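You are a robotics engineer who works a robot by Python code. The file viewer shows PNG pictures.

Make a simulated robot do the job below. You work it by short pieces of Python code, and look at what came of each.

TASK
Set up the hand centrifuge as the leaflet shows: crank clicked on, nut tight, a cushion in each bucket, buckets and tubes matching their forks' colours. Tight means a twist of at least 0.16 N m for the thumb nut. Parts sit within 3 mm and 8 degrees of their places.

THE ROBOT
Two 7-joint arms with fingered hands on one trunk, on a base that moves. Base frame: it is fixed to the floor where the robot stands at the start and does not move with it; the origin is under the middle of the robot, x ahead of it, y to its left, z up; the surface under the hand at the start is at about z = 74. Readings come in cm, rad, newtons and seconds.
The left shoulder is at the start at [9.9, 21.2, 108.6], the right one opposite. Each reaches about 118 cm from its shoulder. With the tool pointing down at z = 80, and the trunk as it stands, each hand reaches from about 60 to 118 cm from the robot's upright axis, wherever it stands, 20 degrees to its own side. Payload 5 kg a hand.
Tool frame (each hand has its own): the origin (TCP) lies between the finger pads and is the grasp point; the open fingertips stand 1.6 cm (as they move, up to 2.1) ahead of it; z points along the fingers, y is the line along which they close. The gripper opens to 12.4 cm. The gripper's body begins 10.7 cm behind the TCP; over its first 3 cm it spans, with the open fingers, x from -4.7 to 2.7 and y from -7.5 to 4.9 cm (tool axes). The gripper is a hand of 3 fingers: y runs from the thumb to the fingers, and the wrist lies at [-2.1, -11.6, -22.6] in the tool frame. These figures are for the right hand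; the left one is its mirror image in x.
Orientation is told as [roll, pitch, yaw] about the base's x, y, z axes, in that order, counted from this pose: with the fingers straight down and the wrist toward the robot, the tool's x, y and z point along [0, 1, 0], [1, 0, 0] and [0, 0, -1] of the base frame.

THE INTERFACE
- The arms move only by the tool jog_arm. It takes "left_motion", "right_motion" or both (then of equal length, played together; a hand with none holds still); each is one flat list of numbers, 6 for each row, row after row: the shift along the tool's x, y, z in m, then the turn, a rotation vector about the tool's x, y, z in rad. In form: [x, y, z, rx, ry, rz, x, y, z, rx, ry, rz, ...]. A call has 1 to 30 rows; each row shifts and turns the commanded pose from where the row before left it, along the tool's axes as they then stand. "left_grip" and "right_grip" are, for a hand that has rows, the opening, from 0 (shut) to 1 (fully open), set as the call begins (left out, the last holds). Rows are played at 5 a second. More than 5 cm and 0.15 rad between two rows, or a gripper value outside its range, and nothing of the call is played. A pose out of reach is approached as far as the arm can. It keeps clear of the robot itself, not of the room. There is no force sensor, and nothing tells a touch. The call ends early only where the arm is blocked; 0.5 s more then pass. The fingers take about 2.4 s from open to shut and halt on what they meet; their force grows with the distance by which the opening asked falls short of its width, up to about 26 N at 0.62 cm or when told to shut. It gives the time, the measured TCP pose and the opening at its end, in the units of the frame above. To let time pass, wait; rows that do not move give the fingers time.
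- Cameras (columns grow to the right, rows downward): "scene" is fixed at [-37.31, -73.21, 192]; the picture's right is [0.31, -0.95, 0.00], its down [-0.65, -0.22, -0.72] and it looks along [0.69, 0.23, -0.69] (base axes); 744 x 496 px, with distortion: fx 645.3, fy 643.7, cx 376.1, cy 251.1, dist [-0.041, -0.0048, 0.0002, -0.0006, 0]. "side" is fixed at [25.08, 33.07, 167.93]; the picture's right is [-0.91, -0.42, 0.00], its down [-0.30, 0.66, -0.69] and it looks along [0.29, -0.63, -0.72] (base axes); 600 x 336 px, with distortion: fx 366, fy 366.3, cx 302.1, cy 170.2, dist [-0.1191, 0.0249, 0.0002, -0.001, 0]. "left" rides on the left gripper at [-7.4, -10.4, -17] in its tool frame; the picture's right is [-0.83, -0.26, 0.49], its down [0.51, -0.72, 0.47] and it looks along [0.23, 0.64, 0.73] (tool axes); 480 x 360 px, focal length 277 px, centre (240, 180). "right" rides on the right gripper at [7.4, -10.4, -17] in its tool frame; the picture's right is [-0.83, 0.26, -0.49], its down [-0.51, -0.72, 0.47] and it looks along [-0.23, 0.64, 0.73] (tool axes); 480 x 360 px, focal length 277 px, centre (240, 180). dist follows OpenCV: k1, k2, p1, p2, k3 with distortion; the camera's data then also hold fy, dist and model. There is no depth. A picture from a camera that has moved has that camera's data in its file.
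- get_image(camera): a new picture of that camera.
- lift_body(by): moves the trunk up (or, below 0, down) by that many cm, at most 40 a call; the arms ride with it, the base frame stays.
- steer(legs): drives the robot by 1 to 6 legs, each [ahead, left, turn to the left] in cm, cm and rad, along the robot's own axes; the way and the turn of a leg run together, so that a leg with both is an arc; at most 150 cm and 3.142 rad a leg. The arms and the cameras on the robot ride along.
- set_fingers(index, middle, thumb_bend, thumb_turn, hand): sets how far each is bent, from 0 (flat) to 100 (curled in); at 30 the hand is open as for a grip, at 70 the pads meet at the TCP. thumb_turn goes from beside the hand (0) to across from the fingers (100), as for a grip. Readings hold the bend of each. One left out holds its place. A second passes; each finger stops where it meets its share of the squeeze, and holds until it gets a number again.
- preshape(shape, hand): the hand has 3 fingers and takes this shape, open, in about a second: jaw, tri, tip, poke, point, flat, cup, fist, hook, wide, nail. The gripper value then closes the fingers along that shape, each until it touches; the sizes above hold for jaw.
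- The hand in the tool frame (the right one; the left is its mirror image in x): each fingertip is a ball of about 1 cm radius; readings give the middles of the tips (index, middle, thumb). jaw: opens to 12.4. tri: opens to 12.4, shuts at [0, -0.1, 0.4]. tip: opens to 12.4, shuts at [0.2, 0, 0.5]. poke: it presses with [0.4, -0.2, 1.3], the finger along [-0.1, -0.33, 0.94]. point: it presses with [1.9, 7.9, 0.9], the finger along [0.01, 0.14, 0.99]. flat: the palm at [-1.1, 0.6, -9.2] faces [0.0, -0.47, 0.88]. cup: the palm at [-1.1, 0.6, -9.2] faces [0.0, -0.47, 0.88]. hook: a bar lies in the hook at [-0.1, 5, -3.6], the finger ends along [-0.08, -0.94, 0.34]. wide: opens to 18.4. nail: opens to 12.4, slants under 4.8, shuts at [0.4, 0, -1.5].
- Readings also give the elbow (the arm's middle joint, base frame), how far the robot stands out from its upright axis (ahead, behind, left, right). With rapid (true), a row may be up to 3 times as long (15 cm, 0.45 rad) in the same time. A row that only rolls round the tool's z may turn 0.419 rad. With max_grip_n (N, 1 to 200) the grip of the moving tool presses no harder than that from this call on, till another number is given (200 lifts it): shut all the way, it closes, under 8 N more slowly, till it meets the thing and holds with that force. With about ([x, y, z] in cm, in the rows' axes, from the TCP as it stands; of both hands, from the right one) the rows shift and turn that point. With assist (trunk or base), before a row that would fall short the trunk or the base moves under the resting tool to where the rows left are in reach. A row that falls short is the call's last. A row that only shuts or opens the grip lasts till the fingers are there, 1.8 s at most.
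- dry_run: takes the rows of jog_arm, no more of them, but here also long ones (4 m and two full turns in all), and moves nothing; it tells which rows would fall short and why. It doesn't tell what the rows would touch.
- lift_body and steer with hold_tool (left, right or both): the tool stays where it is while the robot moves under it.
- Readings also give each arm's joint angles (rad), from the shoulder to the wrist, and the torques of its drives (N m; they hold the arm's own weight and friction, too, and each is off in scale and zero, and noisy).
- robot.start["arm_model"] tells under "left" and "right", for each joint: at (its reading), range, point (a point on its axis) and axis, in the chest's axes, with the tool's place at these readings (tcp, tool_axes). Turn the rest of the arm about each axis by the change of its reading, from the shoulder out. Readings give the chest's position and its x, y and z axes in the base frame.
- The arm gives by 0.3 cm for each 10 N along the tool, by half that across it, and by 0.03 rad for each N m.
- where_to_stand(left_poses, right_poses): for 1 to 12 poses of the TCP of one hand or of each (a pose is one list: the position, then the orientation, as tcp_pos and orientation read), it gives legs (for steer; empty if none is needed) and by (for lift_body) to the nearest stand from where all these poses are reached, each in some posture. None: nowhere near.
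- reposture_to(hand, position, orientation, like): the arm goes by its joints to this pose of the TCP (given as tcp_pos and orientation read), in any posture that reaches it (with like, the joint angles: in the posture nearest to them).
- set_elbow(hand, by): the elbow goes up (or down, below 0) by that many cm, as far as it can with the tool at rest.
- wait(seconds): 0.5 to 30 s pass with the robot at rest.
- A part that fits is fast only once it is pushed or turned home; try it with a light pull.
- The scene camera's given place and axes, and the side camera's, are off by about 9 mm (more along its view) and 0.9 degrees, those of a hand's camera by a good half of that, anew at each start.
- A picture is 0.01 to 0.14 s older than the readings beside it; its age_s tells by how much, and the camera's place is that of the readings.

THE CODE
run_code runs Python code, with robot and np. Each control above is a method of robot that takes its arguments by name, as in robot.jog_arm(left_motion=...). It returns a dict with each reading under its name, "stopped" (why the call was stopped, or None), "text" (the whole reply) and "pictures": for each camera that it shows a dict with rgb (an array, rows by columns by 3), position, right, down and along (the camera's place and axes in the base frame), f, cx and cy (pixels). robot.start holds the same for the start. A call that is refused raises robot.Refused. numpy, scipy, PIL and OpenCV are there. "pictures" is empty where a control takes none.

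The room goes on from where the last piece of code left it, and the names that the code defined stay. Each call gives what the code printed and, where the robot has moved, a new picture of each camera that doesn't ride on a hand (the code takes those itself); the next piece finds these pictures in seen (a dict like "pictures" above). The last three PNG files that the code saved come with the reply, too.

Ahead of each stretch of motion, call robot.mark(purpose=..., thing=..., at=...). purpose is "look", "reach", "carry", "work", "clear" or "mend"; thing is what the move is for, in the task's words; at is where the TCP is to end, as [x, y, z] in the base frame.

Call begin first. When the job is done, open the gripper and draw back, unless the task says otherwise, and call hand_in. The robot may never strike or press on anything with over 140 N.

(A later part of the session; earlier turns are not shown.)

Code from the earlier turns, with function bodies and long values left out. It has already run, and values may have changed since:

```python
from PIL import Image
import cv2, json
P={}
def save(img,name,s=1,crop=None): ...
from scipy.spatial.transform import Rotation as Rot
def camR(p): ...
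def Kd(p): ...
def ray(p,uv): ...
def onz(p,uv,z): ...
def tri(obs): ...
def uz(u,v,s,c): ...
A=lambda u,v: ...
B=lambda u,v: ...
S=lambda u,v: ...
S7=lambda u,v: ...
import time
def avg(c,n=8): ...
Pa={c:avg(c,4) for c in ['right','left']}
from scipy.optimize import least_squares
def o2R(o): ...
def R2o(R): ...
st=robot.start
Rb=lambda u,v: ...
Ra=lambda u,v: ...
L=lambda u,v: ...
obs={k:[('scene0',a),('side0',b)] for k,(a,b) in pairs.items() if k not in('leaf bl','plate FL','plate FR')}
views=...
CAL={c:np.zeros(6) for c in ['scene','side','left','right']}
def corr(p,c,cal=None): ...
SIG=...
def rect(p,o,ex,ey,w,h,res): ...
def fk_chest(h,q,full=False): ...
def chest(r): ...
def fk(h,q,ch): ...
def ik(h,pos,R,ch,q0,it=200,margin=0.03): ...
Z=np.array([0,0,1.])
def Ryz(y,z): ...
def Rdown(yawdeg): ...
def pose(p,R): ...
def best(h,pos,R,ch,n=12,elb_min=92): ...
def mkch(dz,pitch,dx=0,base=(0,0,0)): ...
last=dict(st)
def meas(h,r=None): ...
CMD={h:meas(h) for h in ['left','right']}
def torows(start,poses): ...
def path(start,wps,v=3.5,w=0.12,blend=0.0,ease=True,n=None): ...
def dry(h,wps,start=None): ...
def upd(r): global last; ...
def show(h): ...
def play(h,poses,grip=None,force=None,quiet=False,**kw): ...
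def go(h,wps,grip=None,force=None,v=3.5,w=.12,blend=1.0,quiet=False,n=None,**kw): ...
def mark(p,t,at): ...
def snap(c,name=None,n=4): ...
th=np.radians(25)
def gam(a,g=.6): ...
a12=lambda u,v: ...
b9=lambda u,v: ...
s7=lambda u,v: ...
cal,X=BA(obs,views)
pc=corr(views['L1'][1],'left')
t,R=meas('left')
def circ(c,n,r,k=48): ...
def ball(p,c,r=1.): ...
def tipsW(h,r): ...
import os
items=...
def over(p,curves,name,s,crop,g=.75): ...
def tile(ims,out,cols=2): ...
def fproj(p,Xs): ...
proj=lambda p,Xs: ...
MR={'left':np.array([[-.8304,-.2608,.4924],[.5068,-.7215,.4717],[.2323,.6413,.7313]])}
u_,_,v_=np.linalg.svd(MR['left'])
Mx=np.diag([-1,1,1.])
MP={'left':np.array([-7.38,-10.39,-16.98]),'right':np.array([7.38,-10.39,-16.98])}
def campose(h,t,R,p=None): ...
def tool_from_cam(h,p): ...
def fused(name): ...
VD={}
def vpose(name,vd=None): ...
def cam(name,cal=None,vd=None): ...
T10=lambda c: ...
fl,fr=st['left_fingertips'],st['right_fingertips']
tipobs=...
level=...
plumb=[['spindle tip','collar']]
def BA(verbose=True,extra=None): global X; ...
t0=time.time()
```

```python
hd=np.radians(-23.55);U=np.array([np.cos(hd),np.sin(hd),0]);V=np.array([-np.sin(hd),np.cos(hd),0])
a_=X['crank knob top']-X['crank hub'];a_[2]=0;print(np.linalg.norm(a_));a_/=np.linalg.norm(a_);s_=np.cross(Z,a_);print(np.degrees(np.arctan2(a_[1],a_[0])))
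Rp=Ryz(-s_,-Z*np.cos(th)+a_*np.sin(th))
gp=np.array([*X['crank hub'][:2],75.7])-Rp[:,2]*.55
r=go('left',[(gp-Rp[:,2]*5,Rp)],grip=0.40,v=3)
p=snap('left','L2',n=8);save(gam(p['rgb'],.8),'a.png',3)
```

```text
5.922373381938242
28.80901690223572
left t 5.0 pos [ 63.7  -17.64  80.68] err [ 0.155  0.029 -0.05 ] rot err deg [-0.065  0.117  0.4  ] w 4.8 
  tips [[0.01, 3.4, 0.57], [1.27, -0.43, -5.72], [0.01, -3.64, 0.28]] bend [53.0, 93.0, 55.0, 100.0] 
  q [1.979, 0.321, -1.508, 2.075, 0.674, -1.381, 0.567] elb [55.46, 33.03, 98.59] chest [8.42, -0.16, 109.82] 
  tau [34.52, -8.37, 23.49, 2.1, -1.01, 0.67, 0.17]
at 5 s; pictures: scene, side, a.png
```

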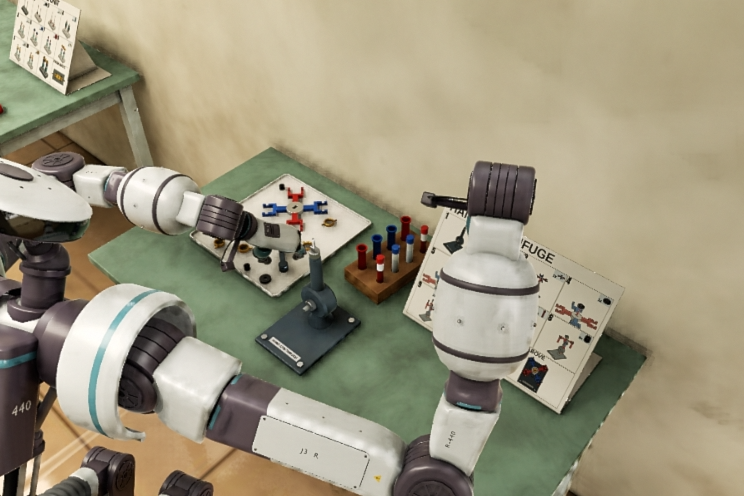

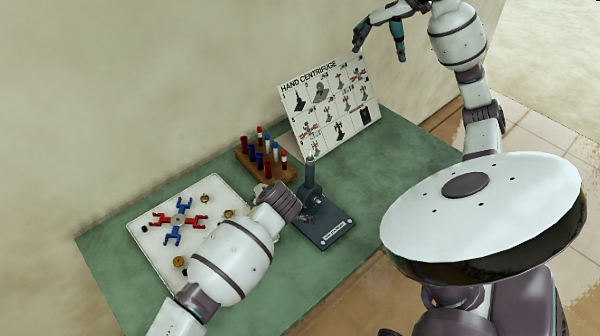

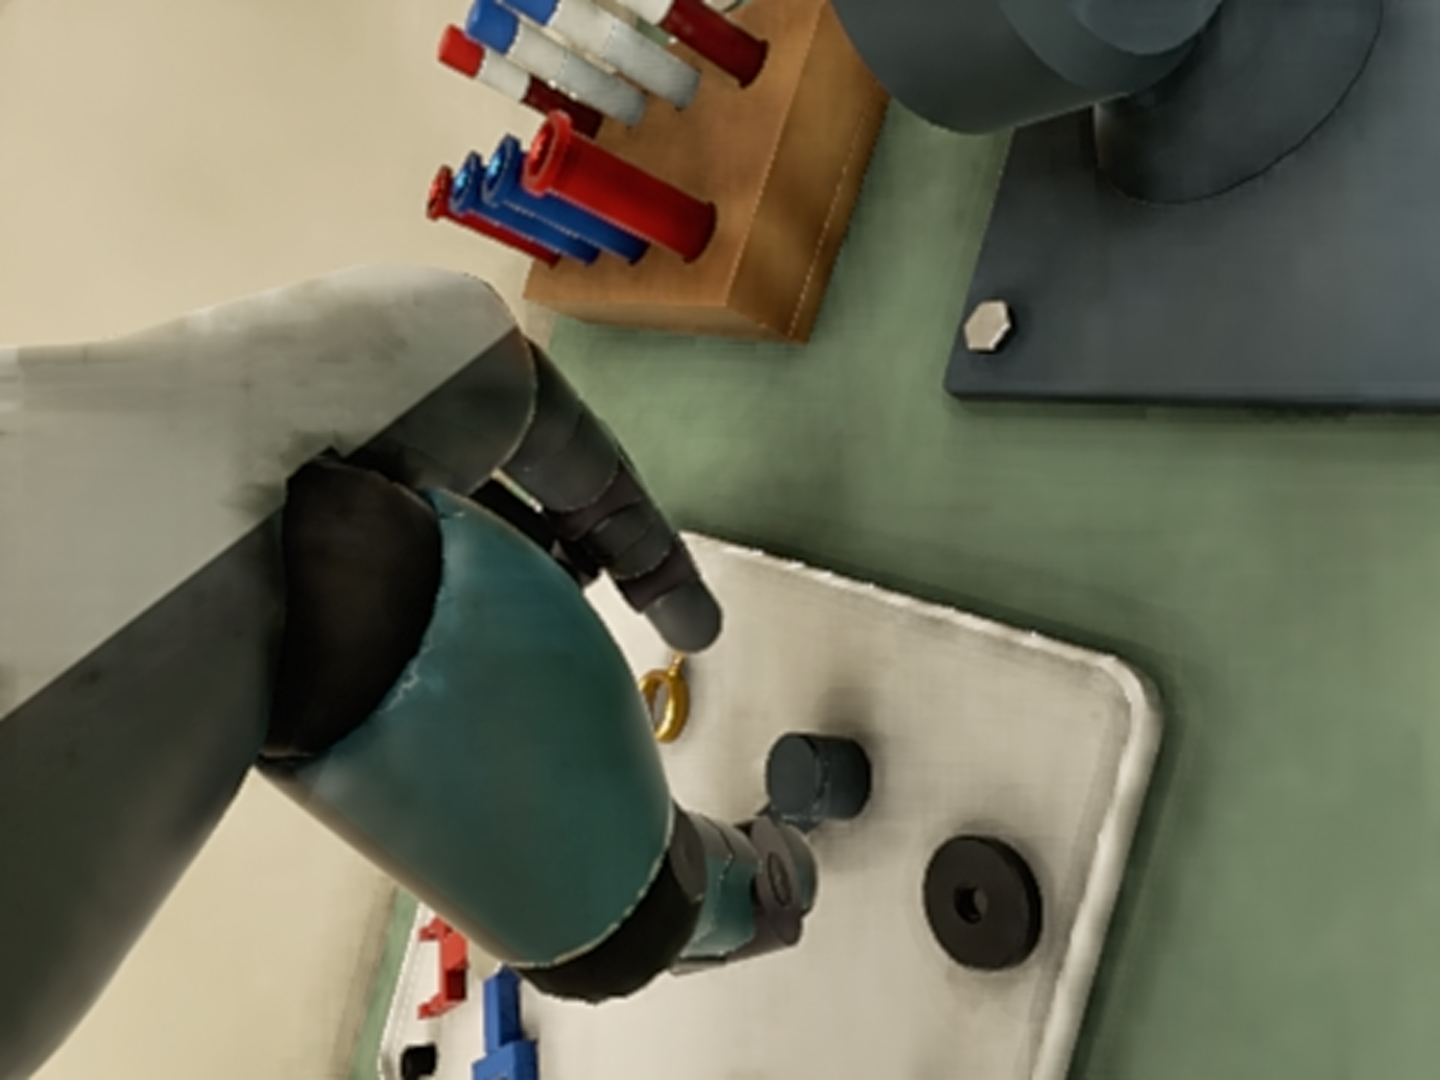

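```python
from scipy.ndimage import map_coordinates, gaussian_filter
from scipy.spatial import ConvexHull
def hull2(p,pts):
    uv=proj(p,pts);h=uv[ConvexHull(uv).vertices];return np.vstack([h,h[:1]])
def sdist(poly,E):
    a=poly[:-1];d=poly[1:]-a;L2=(d*d).sum(1)+1e-12
    w=E[:,None]-a;t=np.clip((w*d).sum(2)/L2,0,1);df=w-t[...,None]*d;D=(df*df).sum(2);j=D.argmin(1);i=np.arange(len(E))
    return np.sqrt(D[i,j])*np.sign(d[j,1]*w[i,j,0]-d[j,0]*w[i,j,1])
def edges(img,poly,w=2.5,step=1.,pol=0,keep=None,thr=4):
    s=np.r_[0,np.cumsum(np.linalg.norm(np.diff(poly,axis=0),axis=1))];ss=np.arange(step/2,s[-1],step)
    f=lambda x:np.c_[np.interp(x,s,poly[:,0]),np.interp(x,s,poly[:,1])]
    c=f(ss);d=f(ss+.4)-f(ss-.4);d/=np.linalg.norm(d,axis=1)[:,None];n=np.c_[d[:,1],-d[:,0]]
    o=np.arange(-w-.5,w+.51,.1);Q=c[:,None]+o[None,:,None]*n[:,None]
    im=img.astype(float);im=im if im.ndim==3 else im[...,None]
    pr=np.stack([map_coordinates(im[...,k],[Q[...,1],Q[...,0]],order=3,mode='nearest') for k in range(im.shape[2])],-1)
    g=pr[:,10:]-pr[:,:-10];g=np.linalg.norm(g,axis=2) if pol==0 else pol*g.mean(2)
    j=g.argmax(1);E=c+o[5:-5][j][:,None]*n;ok=(g.max(1)>thr)&(j>0)&(j<g.shape[1]-1)
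    H,W=img.shape[:2];ok&=(E[:,0]>1)&(E[:,0]<W-2)&(E[:,1]>1)&(E[:,1]<H-2)
    if keep is not None: ok&=keep(c,n)
    return E[ok]
def efit(model,x0,sig,items,ws=(3,2,1.2),verbose=True):
    """items: list of dict(cam=,curve=fn(x,cam)->2D poly,pol=,keep=,img=)"""
    x=np.array(x0,float);x0=x.copy();sig=np.array(sig,float)
    for w in ws:
        Es=[edges(it.get('img',it['cam']['rgb']),it['curve'](x,it['cam']),w,pol=it.get('pol',0),keep=it.get('keep'),thr=it.get('thr',4)) for it in items]
        f=lambda x:np.concatenate([sdist(it['curve'](x,it['cam']),E)/.3 for it,E in zip(items,Es) if len(E)]+[(x-x0)/sig])
        s=least_squares(f,x,loss='cauchy',x_scale=np.minimum(sig,.1),diff_step=None);x=s.x
    sd=np.sqrt(np.diag(np.linalg.pinv(s.jac.T@s.jac)))
    if verbose: print('fit',x,'\n sd',sd,'n',[len(E) for E in Es],'med res',np.median(np.abs(s.fun))*.3)
    return x,Es
def draw(p,polys,pts,s,crop,g=.75):
    a=over(p,[],None,s,crop,g);c=np.array([int(crop[0]),int(crop[1])])
    for q in polys: cv2.polylines(a,[np.round(((q-c+.5)*s-.5)*16).astype(np.int32)],False,(255,0,255),1,cv2.LINE_AA,4)
    for E in pts:
        for e in E: cv2.circle(a,tuple(int(v) for v in np.round((e-c+.5)*s-.5)),2,(0,255,255),-1)
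    return a
def around(p,Xc,r):
    uv=proj(p,Xc)[0];return (int(uv[0]-r),int(uv[1]-r),int(uv[0]-r)+2*r,int(uv[1]-r)+2*r)
def cyl(top,ax,r,h,ch=0.):
    ax=np.array(ax,float)/np.linalg.norm(ax)
    if ch==0: return np.vstack([circ(top,ax,r),circ(top-h*ax,ax,r)])
    return np.vstack([circ(top,ax,r-ch),circ(top-ch*ax,ax,r),circ(top-(h-ch)*ax,ax,r),circ(top-h*ax,ax,r-ch)])
hubc=lambda x,c:hull2(c,cyl(x[:3],[x[3],x[4],1],x[5],x[6],.08))
washc=lambda x,c:hull2(c,cyl(x[:3],Z,x[3],x[4],.05))
ims=[]
cs=[cam('L1'),cam('L2')]
def notarm(c_):
    e=proj(c_,X['crank hub']+a_*2-.3*Z)[0]-proj(c_,X['crank hub'])[0];e/=np.linalg.norm(e)
    return lambda c,n:n@e<.6
xh,Es=efit(None,[*X['crank hub'],0,0,1.15,1.7],[1,1,1,.1,.1,.3,.3],[dict(cam=c,curve=hubc,pol=1,keep=notarm(c)) for c in cs])
for c,E in zip(cs,Es): ims.append(draw(c,[hubc(xh,c),proj(c,circ(xh[:3],[xh[3],xh[4],1],xh[5]-.08))],[E],11,around(c,xh[:3]-.8*Z,30)))
xw,Es=efit(None,[*X['washer'],1.45,.4],[1,1,1,.3,.3],[dict(cam=c,curve=washc,pol=1) for c in cs])
for c,E in zip(cs,Es): ims.append(draw(c,[washc(xw,c),proj(c,circ(xw[:3],Z,.35))],[E],11,around(c,xw[:3],30)))
tile(ims,'a.png')
c=cam('L2');t,R=vpose('L2');over(c,[X[k] for k in X if (X[k]-c['position'])@c['along']>5]+[ball(c,t+R@np.array(last['left_fingertips'][0]),.95)],'b.png',5,(130,0,370,240))
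ps=snap('side','side1');save(ps['rgb'],'s.png',9,(120,165,260,290))
```

```text
fit [ 65.721 -16.608  76.269  -0.045   0.007   1.185   2.192] 
 sd [0.062 0.017 0.057 0.027 0.01  0.013 0.027] n [51, 70] med res 0.11042578803356617
fit [ 61.082 -13.671  74.582   1.51    0.713] 
 sd [0.045 0.008 0.062 0.006 0.018] n [103, 136] med res 0.10163340826431368
at 5 s; pictures: a.png, b.png, s.png
```

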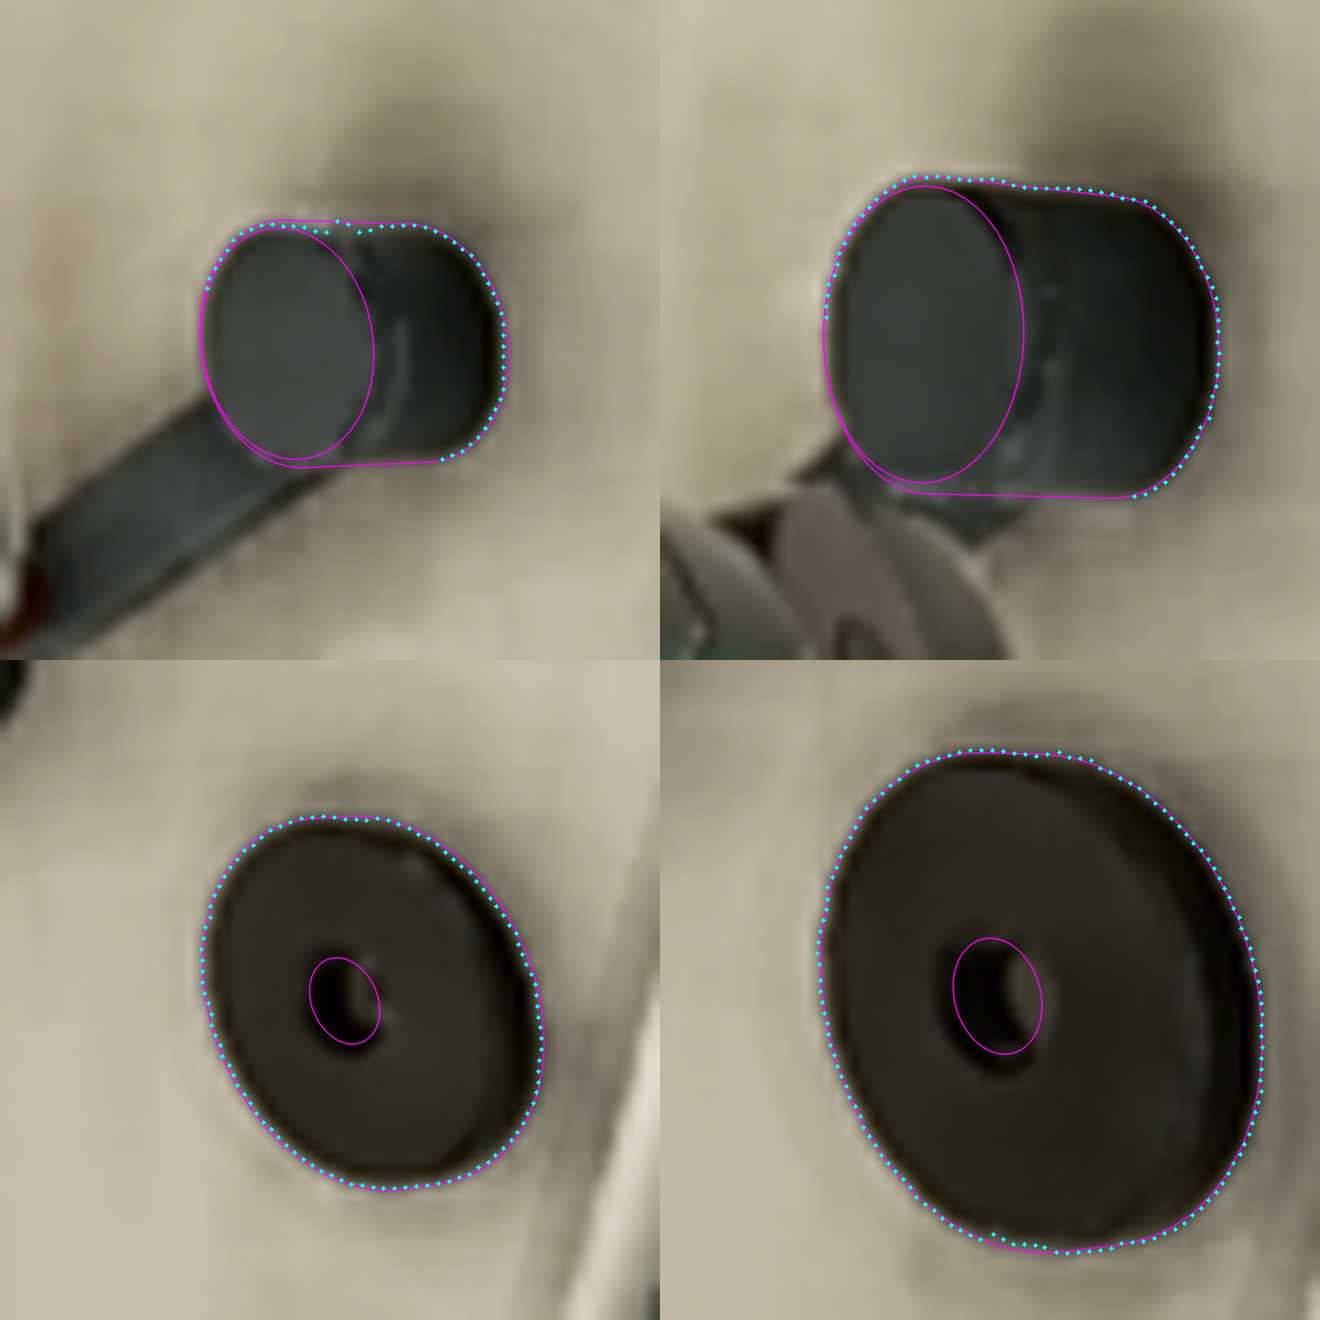

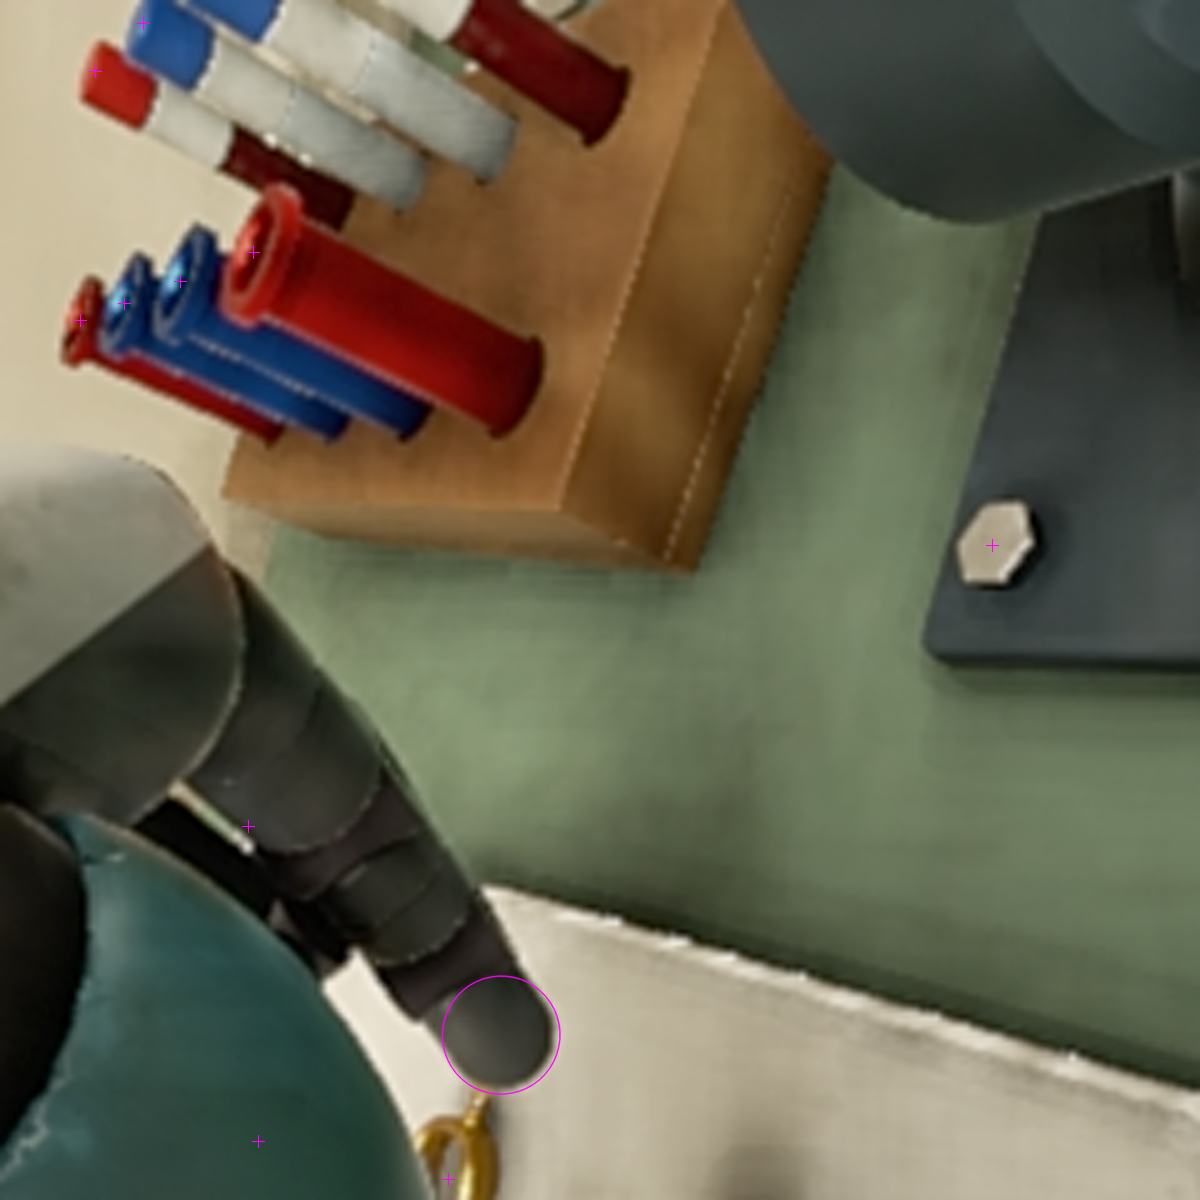

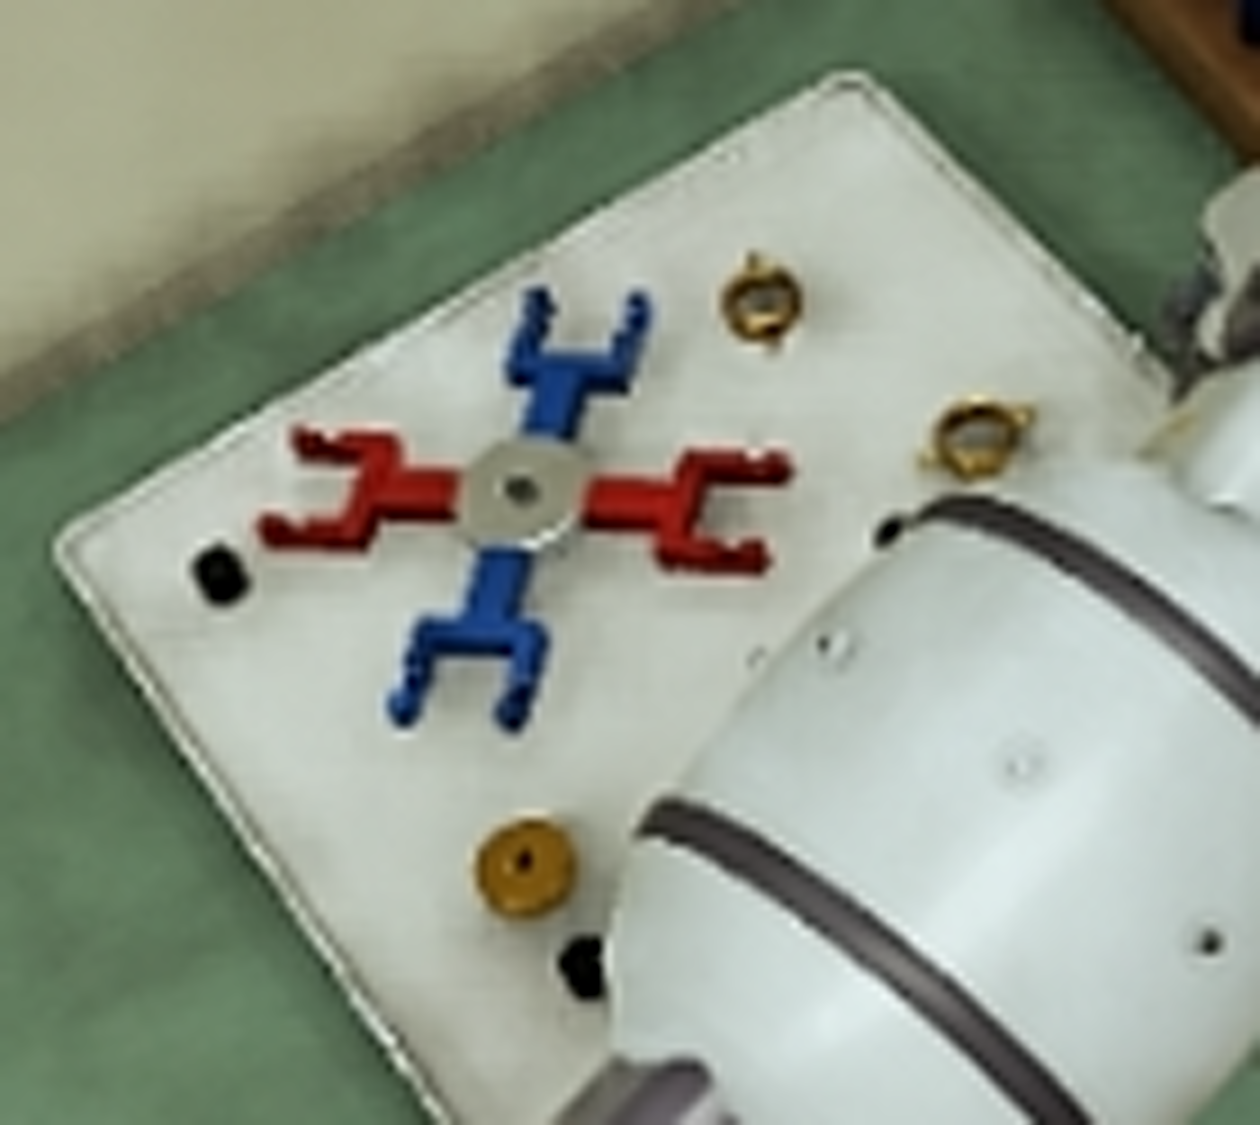

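```python
def setobs(k,v,uv,sg=.4): obs[k]=[o for o in obs.get(k,[]) if o[0]!=v]+[(v,tuple(uv),sg)]
for v in ['L1','L2']:
    c=cam(v)
    x1,_=efit(None,[*xh[:3],0,0,1.2,2.2],[1,1,.01,.001,.001,.03,.03],[dict(cam=c,curve=hubc,pol=1,keep=notarm(c))],verbose=False);setobs('crank hub',v,proj(c,x1[:3])[0],.3)
    x2,_=efit(None,[*xw[:3],1.5,.7],[1,1,.01,.03,.03],[dict(cam=c,curve=washc,pol=1)],verbose=False);setobs('washer',v,proj(c,x2[:3])[0],.25)
    print(x1,x2)
b5=lambda u,v:uz(u,v,5,(130,0));s9=lambda u,v:uz(u,v,9,(120,165))
for k,uv in dict(boltBL=(995,544),bR1=(255,253),bB1=(182,283),bB2=(124,303),bR2=(81,321)).items(): setobs(k,'L2',b5(*uv))
setobs('rotor c','side1',s9(520,489));setobs('cushC','side1',s9(221,573));setobs('tray c3','side1',s9(60,543),.7)
setobs('nut','side1',s9(524,861));setobs('nut','scene0',A(307,294))
setobs('cushD','side1',s9(586,967),.6);setobs('cushD','scene0',A(243,338));level[4].append('cushD')
tipobs.append(('L2',last['left_fingertips'][0],'L2',b5(497,1030),.6))
s=BA(verbose=['crank hub','washer','crank shaft tip','spindle tip','collar','nut','rotor c','cushD','ring4','crank knob top','boltBL'])
print(VD)
for v in ['left0','L1','L2']:
    t2,R2=tool_from_cam('left',views[v][1]);print(v,views[v][2][0],t2,np.degrees(Rot.from_matrix(R2@views[v][2][1].T).as_rotvec()))
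print(CMD['left'][0],fk('left',last['left_joint angles'],chest(last))[0])
```

```text
[ 65.787 -16.612  76.269   0.      0.      1.158   2.204] [ 61.082 -13.671  74.582   1.499   0.686]
[ 65.774 -16.618  76.269   0.      0.      1.189   2.198] [ 61.077 -13.67   74.582   1.517   0.705]
scene [0.392 0.2   0.915] [-0.371  0.603  0.448] sd [0.395 0.342 0.295] [0.127 0.153 0.122]
side [-0.209  0.487 -1.311] [-0.311  0.222  0.18 ] sd [0.409 0.385 0.2  ] [0.188 0.201 0.095]
left [-0.212  0.127  0.953] [ 0.444 -0.053  0.315] sd [0.064 0.074 0.128] [0.154 0.129 0.131]
right [0.056 0.143 0.135] [-0.427  0.476 -0.217] sd [0.12  0.094 0.231] [0.177 0.214 0.146]
spindle tip [ 52.302 -31.657 100.982] sd [0.12 0.09 0.15] [[0.0, -0.0], [0.2, 0.0]]
collar [ 52.299 -31.658  97.489] sd [0.12 0.09 0.15] [[0.1, -0.2], [-0.0, 0.2]]
crank shaft tip [ 48.041 -29.777  82.598] sd [0.11 0.12 0.18] [[-0.7, 0.9], [0.5, 0.5], [-0.3, -0.1]]
washer [ 60.818 -13.685  74.89 ] sd [0.15 0.06 0.19] [[0.2, -0.1], [-0.2, -0.4], [0.1, 0.1], [0.0, -0.0]]
ring4 [ 75.025 -19.349  74.852] sd [0.15 0.08 0.14] [[0.1, 0.3], [-0.2, 0.0], [-0.1, 0.3], [-0.4, -0.1]]
crank hub [ 65.573 -16.59   76.427] sd [0.16 0.06 0.16] [[0.0, -0.3], [-0.2, -0.9], [0.1, 0.0], [0.0, 0.0]]
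crank knob top [ 70.765 -13.677  79.645] sd [0.17 0.11 0.19] [[0.0, -0.0], [0.0, 0.0]]
rotor c [ 87.843 -10.161  75.57 ] sd [0.18 0.1  0.21] [[-0.0, -0.1], [-0.0, -0.1], [0.3, 0.2]]
boltBL [ 58.75  -28.095  75.562] sd [0.13 0.11 0.15] [[-0.0, -0.2], [0.3, -0.0], [-0.1, 0.1]]
nut [78.783  1.71  75.621] sd [0.21 0.11 0.23] [[0.0, 0.0], [0.0, -0.0]]
cushD [74.9    3.711 75.215] sd [0.19 0.13 0.16] [[0.2, -0.2], [-0.1, -0.2]]
tips [[0.0, -0.1], [-0.5, -0.3], [-0.5, 0.2], [0.3, -0.4], [1.0, -0.6], [0.1, 0.5], [0.4, 0.2], [0.1, -0.5], [0.4, -0.1], [0.2, 0.3], [0.6, 0.6]]
cost 70.66232644626804 dof 154
{'left0': array([-0.006,  0.035,  0.002,  0.   , -0.   , -0.   ]), 'right0': array([ 0.002, -0.006, -0.013, -0.   ,  0.   , -0.   ]), 'L1': array([-0.005, -0.018,  0.004, -0.   ,  0.   , -0.   ]), 'L2': array([ 0.008, -0.009,  0.009, -0.   , -0.   ,  0.   ])}
left0 [ 79.31 -13.64 111.85] [ 79.302 -13.509 111.86 ] [ 0.035 -0.048  0.021]
L1 [ 59.62 -19.51  89.57] [ 59.622 -19.62   89.499] [-0.01   0.067 -0.007]
L2 [ 63.7  -17.64  80.68] [ 63.54  -17.458  80.568] [ 0.051  0.126 -0.006]
[ 63.545 -17.669  80.73 ] [ 63.789 -17.711  80.663]
at 5 s; pictures: none, as the robot has not moved
```

```python
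hubtop=np.array([65.62,-16.6,76.37])
a_=X['crank knob top']-X['crank hub'];a_[2]=0;a_/=np.linalg.norm(a_);s_=np.cross(Z,a_);print(np.degrees(np.arctan2(a_[1],a_[0])))
gp=np.array([*hubtop[:2],75.6])-Rp[:,2]*.47-np.array([.08,.06,-.08])
r=go('left',[(gp,Rp)],v=1.6)
p=snap('left','L3',n=6);c=cam('L3');t,R=vpose('L3')
x1,Es=efit(None,[*hubtop,0,0,1.2,2.2],[1,1,.01,.001,.001,.03,.03],[dict(cam=c,curve=hubc,pol=1,keep=notarm(c))])
print('hub in tool',R.T@(x1[:3]-.77*Z-t))
Image.fromarray(draw(c,[hubc(x1,c)]+[proj(c,ball(c,t+R@np.array(x),.95)) for x in last['left_fingertips'][::2]],Es,8,(185,175,335,325))).save('a.png')
```

```text
29.285551635063594
left t 6.4 pos [ 65.53 -16.63  75.99] err [ 0.164  0.126 -0.116] rot err deg [-0.065  0.117  0.4  ] w 4.8 
  tips [[0.01, 3.4, 0.57], [1.27, -0.43, -5.72], [0.01, -3.64, 0.28]] bend [53.0, 93.0, 55.0, 100.0] 
  q [1.927, 0.347, -1.552, 2.032, 0.606, -1.304, 0.548] elb [54.64, 34.28, 96.06] chest [8.27, 0.01, 110.07] 
  tau [33.87, -5.54, 24.04, 0.27, -0.63, 0.6, 0.16]
fit [ 65.733 -16.599  76.37   -0.     -0.      1.182   2.206] 
 sd [0.019 0.008 0.01  0.001 0.001 0.008 0.019] n [85] med res 0.10792807970075935
hub in tool [0.066 0.134 0.517]
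at 6 s; pictures: scene, side, a.png
```

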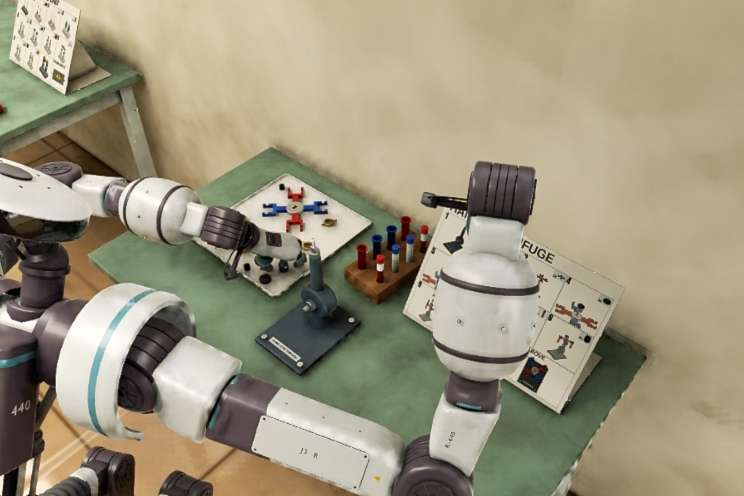

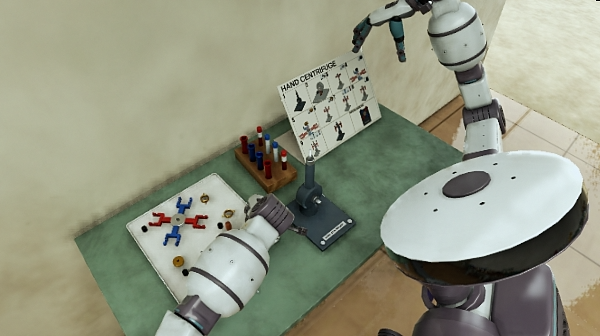

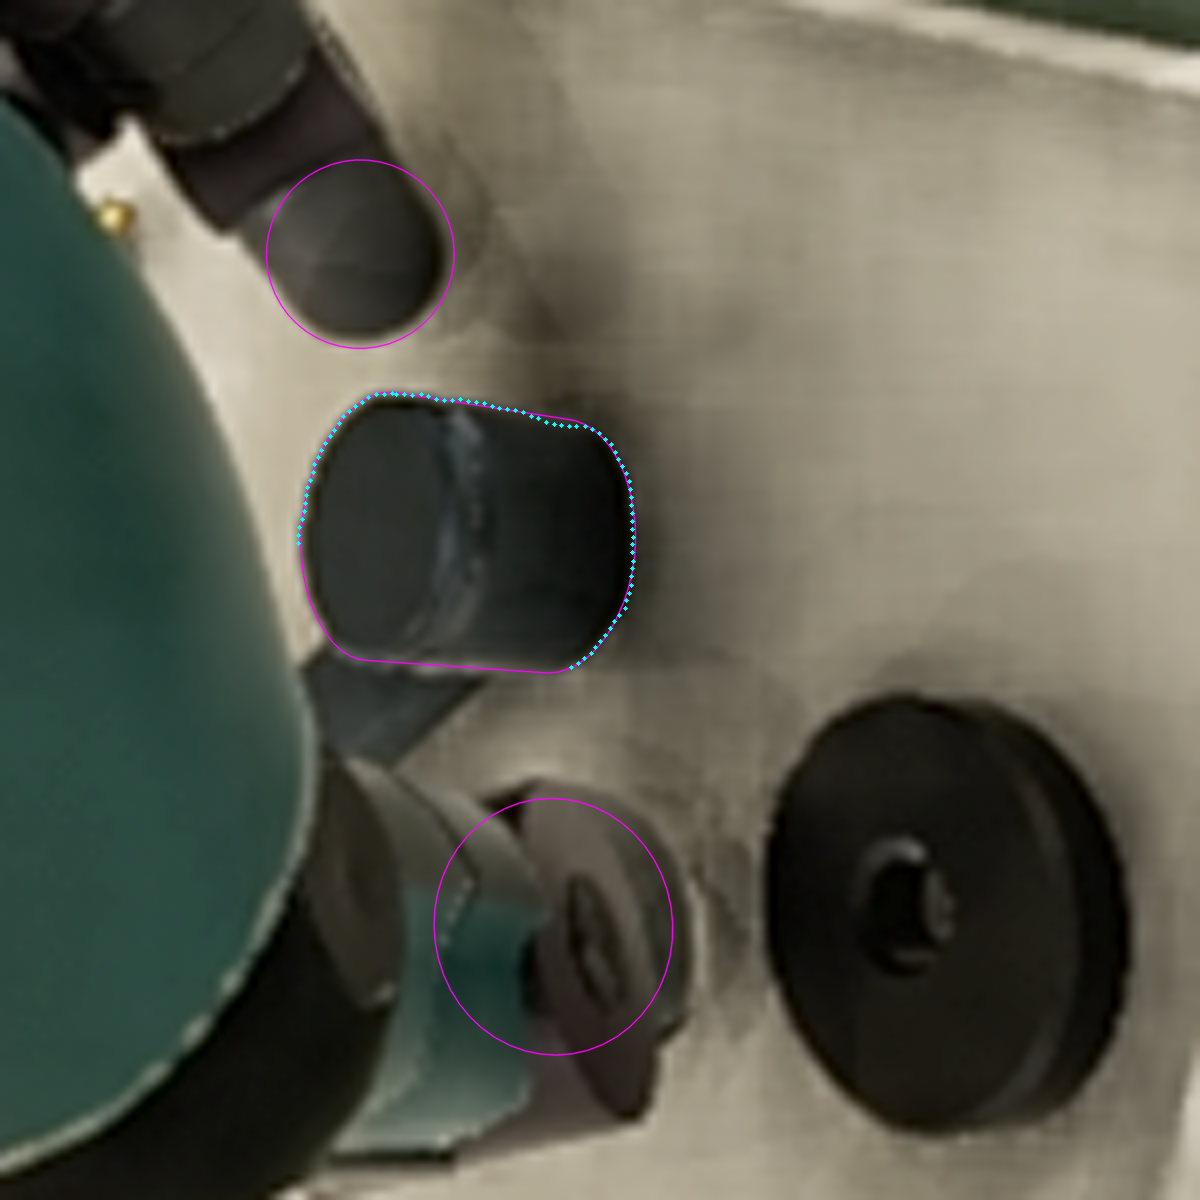

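```python
setobs('crank hub','L3',proj(c,x1[:3])[0],.3)
x2,_=efit(None,[*X['washer'],1.5,.7],[1,1,.01,.03,.03],[dict(cam=c,curve=washc,pol=1)]);setobs('washer','L3',proj(c,x2[:3])[0],.25)
def grip(h,g,force=None,n=1,quiet=False): return play(h,[CMD[h]]*n,g,force,quiet)
r=grip('left',0.0)
p=snap('left','L4',n=6);c=cam('L4');t,R=vpose('L4')
Image.fromarray(draw(c,[hubc(x1,c)]+[proj(c,ball(c,t+R@np.array(x),.95)) for x in last['left_fingertips'][::2]],[],8,(185,175,335,325))).save('a.png')
print(r['text'])
```

```text
fit [ 60.887 -13.67   74.89    1.499   0.7  ] 
 sd [0.011 0.003 0.01  0.003 0.013] n [163] med res 0.10037175805689443
left t 7.1 pos [ 65.56 -16.65  76.03] err [ 0.194  0.106 -0.076] rot err deg [-0.115  0.089  0.4  ] w 3.74 
  tips [[-0.11, 2.84, 0.44], [1.27, -0.43, -5.72], [-0.03, -2.86, 0.44]] bend [57.0, 93.0, 57.0, 100.0] 
  q [1.925, 0.347, -1.552, 2.032, 0.604, -1.302, 0.548] elb [54.64, 34.28, 96.06] chest [8.28, 0.01, 110.07] 
  tau [31.27, -6.89, 23.76, 2.93, -0.59, 0.38, 0.1]
clock: 7.1
left_tcp_pos: [65.56, -16.65, 76.03]
left_orientation: [0.434, -0.001, -1.061]
left_gripper_width: 3.74
left_shape: tip
left_bend: [57.0, 93.0, 57.0, 100.0]
left_fingertips: [[-0.11, 2.84, 0.44], [1.27, -0.43, -5.72], [-0.03, -2.86, 0.44]]
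left_joint angles: [1.925, 0.347, -1.552, 2.032, 0.604, -1.302, 0.548]
left_joint torques: [31.27, -6.89, 23.76, 2.93, -0.59, 0.38, 0.1]
left_elbow: [54.64, 34.28, 96.06]
right_tcp_pos: [45.27, -66.88, 113.95]
right_orientation: [0.0, -0.001, 0.002]
right_gripper_width: 12.35
right_shape: jaw
right_bend: [30.0, 30.0, 30.0, 97.0]
right_fingertips: [[0.88, 7.04, 0.43], [-1.65, 7.2, 0.48], [0.01, -7.25, 0.19]]
right_joint angles: [0.435, 1.307, 1.175, 1.88, 1.494, -1.923, 0.068]
right_joint torques: [7.54, 39.68, 9.08, 1.94, -0.22, 1.3, 0.01]
right_elbow: [9.48, -68.21, 99.29]
left joints allow a turn about the tool's z of: [3.665, -1.047]
trunk travel left (down, up): [-27.5, 28.8]
robot x, y, heading: [-0.09, 0.2, 0.002]
stands out: [69.3, 29.7, 40.7, 78.0]
chest position: [8.28, 0.01, 110.07]
chest axes: [[0.808, 0.0, -0.5891], [0.0, 1.0, 0.0], [0.5891, 0.0, 0.808]]
at 7 s; pictures: scene, side, a.png
```

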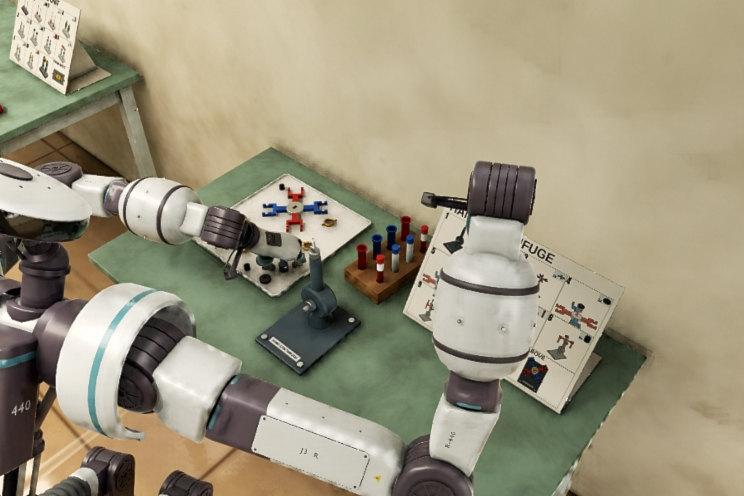

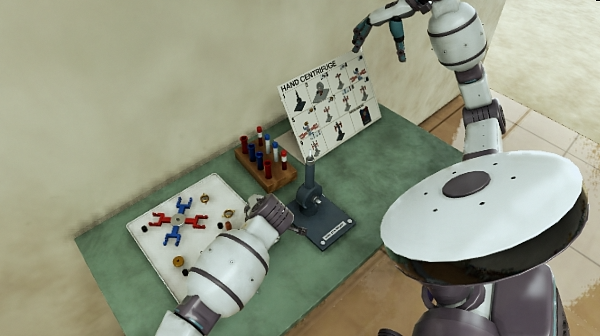

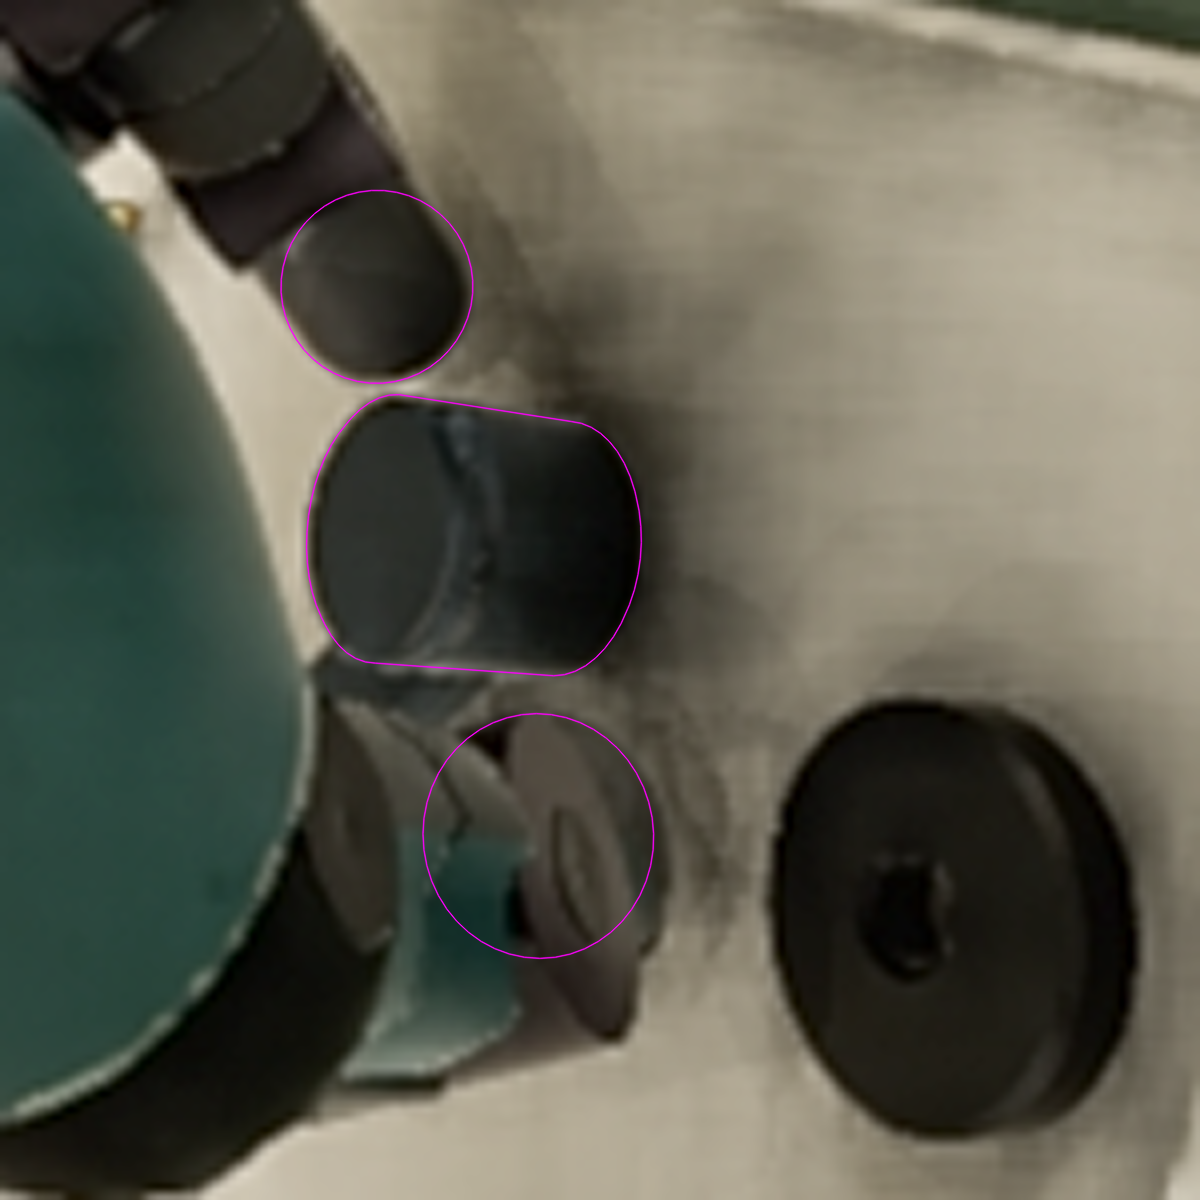

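```python
r=upd(robot.wait(seconds=0.6));show('left')
p=snap('left','L4',n=6);c=cam('L4');t,R=vpose('L4')
Image.fromarray(draw(c,[hubc(x1,c)]+[proj(c,ball(c,t+R@np.array(x),.95)) for x in last['left_fingertips'][::2]],[],8,(185,175,335,325))).save('a.png')
```

```text
left t 7.7 pos [ 65.44 -16.76  76.27] err [ 0.074 -0.004  0.164] rot err deg [-0.21  -0.094  0.286] w 2.04 
  tips [[-0.2, 2.1, 0.63], [1.27, -0.43, -5.72], [0.07, -2.19, 0.4]] bend [61.0, 93.0, 62.0, 100.0] 
  q [1.925, 0.347, -1.55, 2.033, 0.604, -1.302, 0.548] elb [54.64, 34.28, 96.06] chest [8.26, 0.01, 110.07] 
  tau [31.9, -5.54, 22.64, 2.33, -0.13, 0.13, 0.21]
at 8 s; pictures: scene, side, a.png
```

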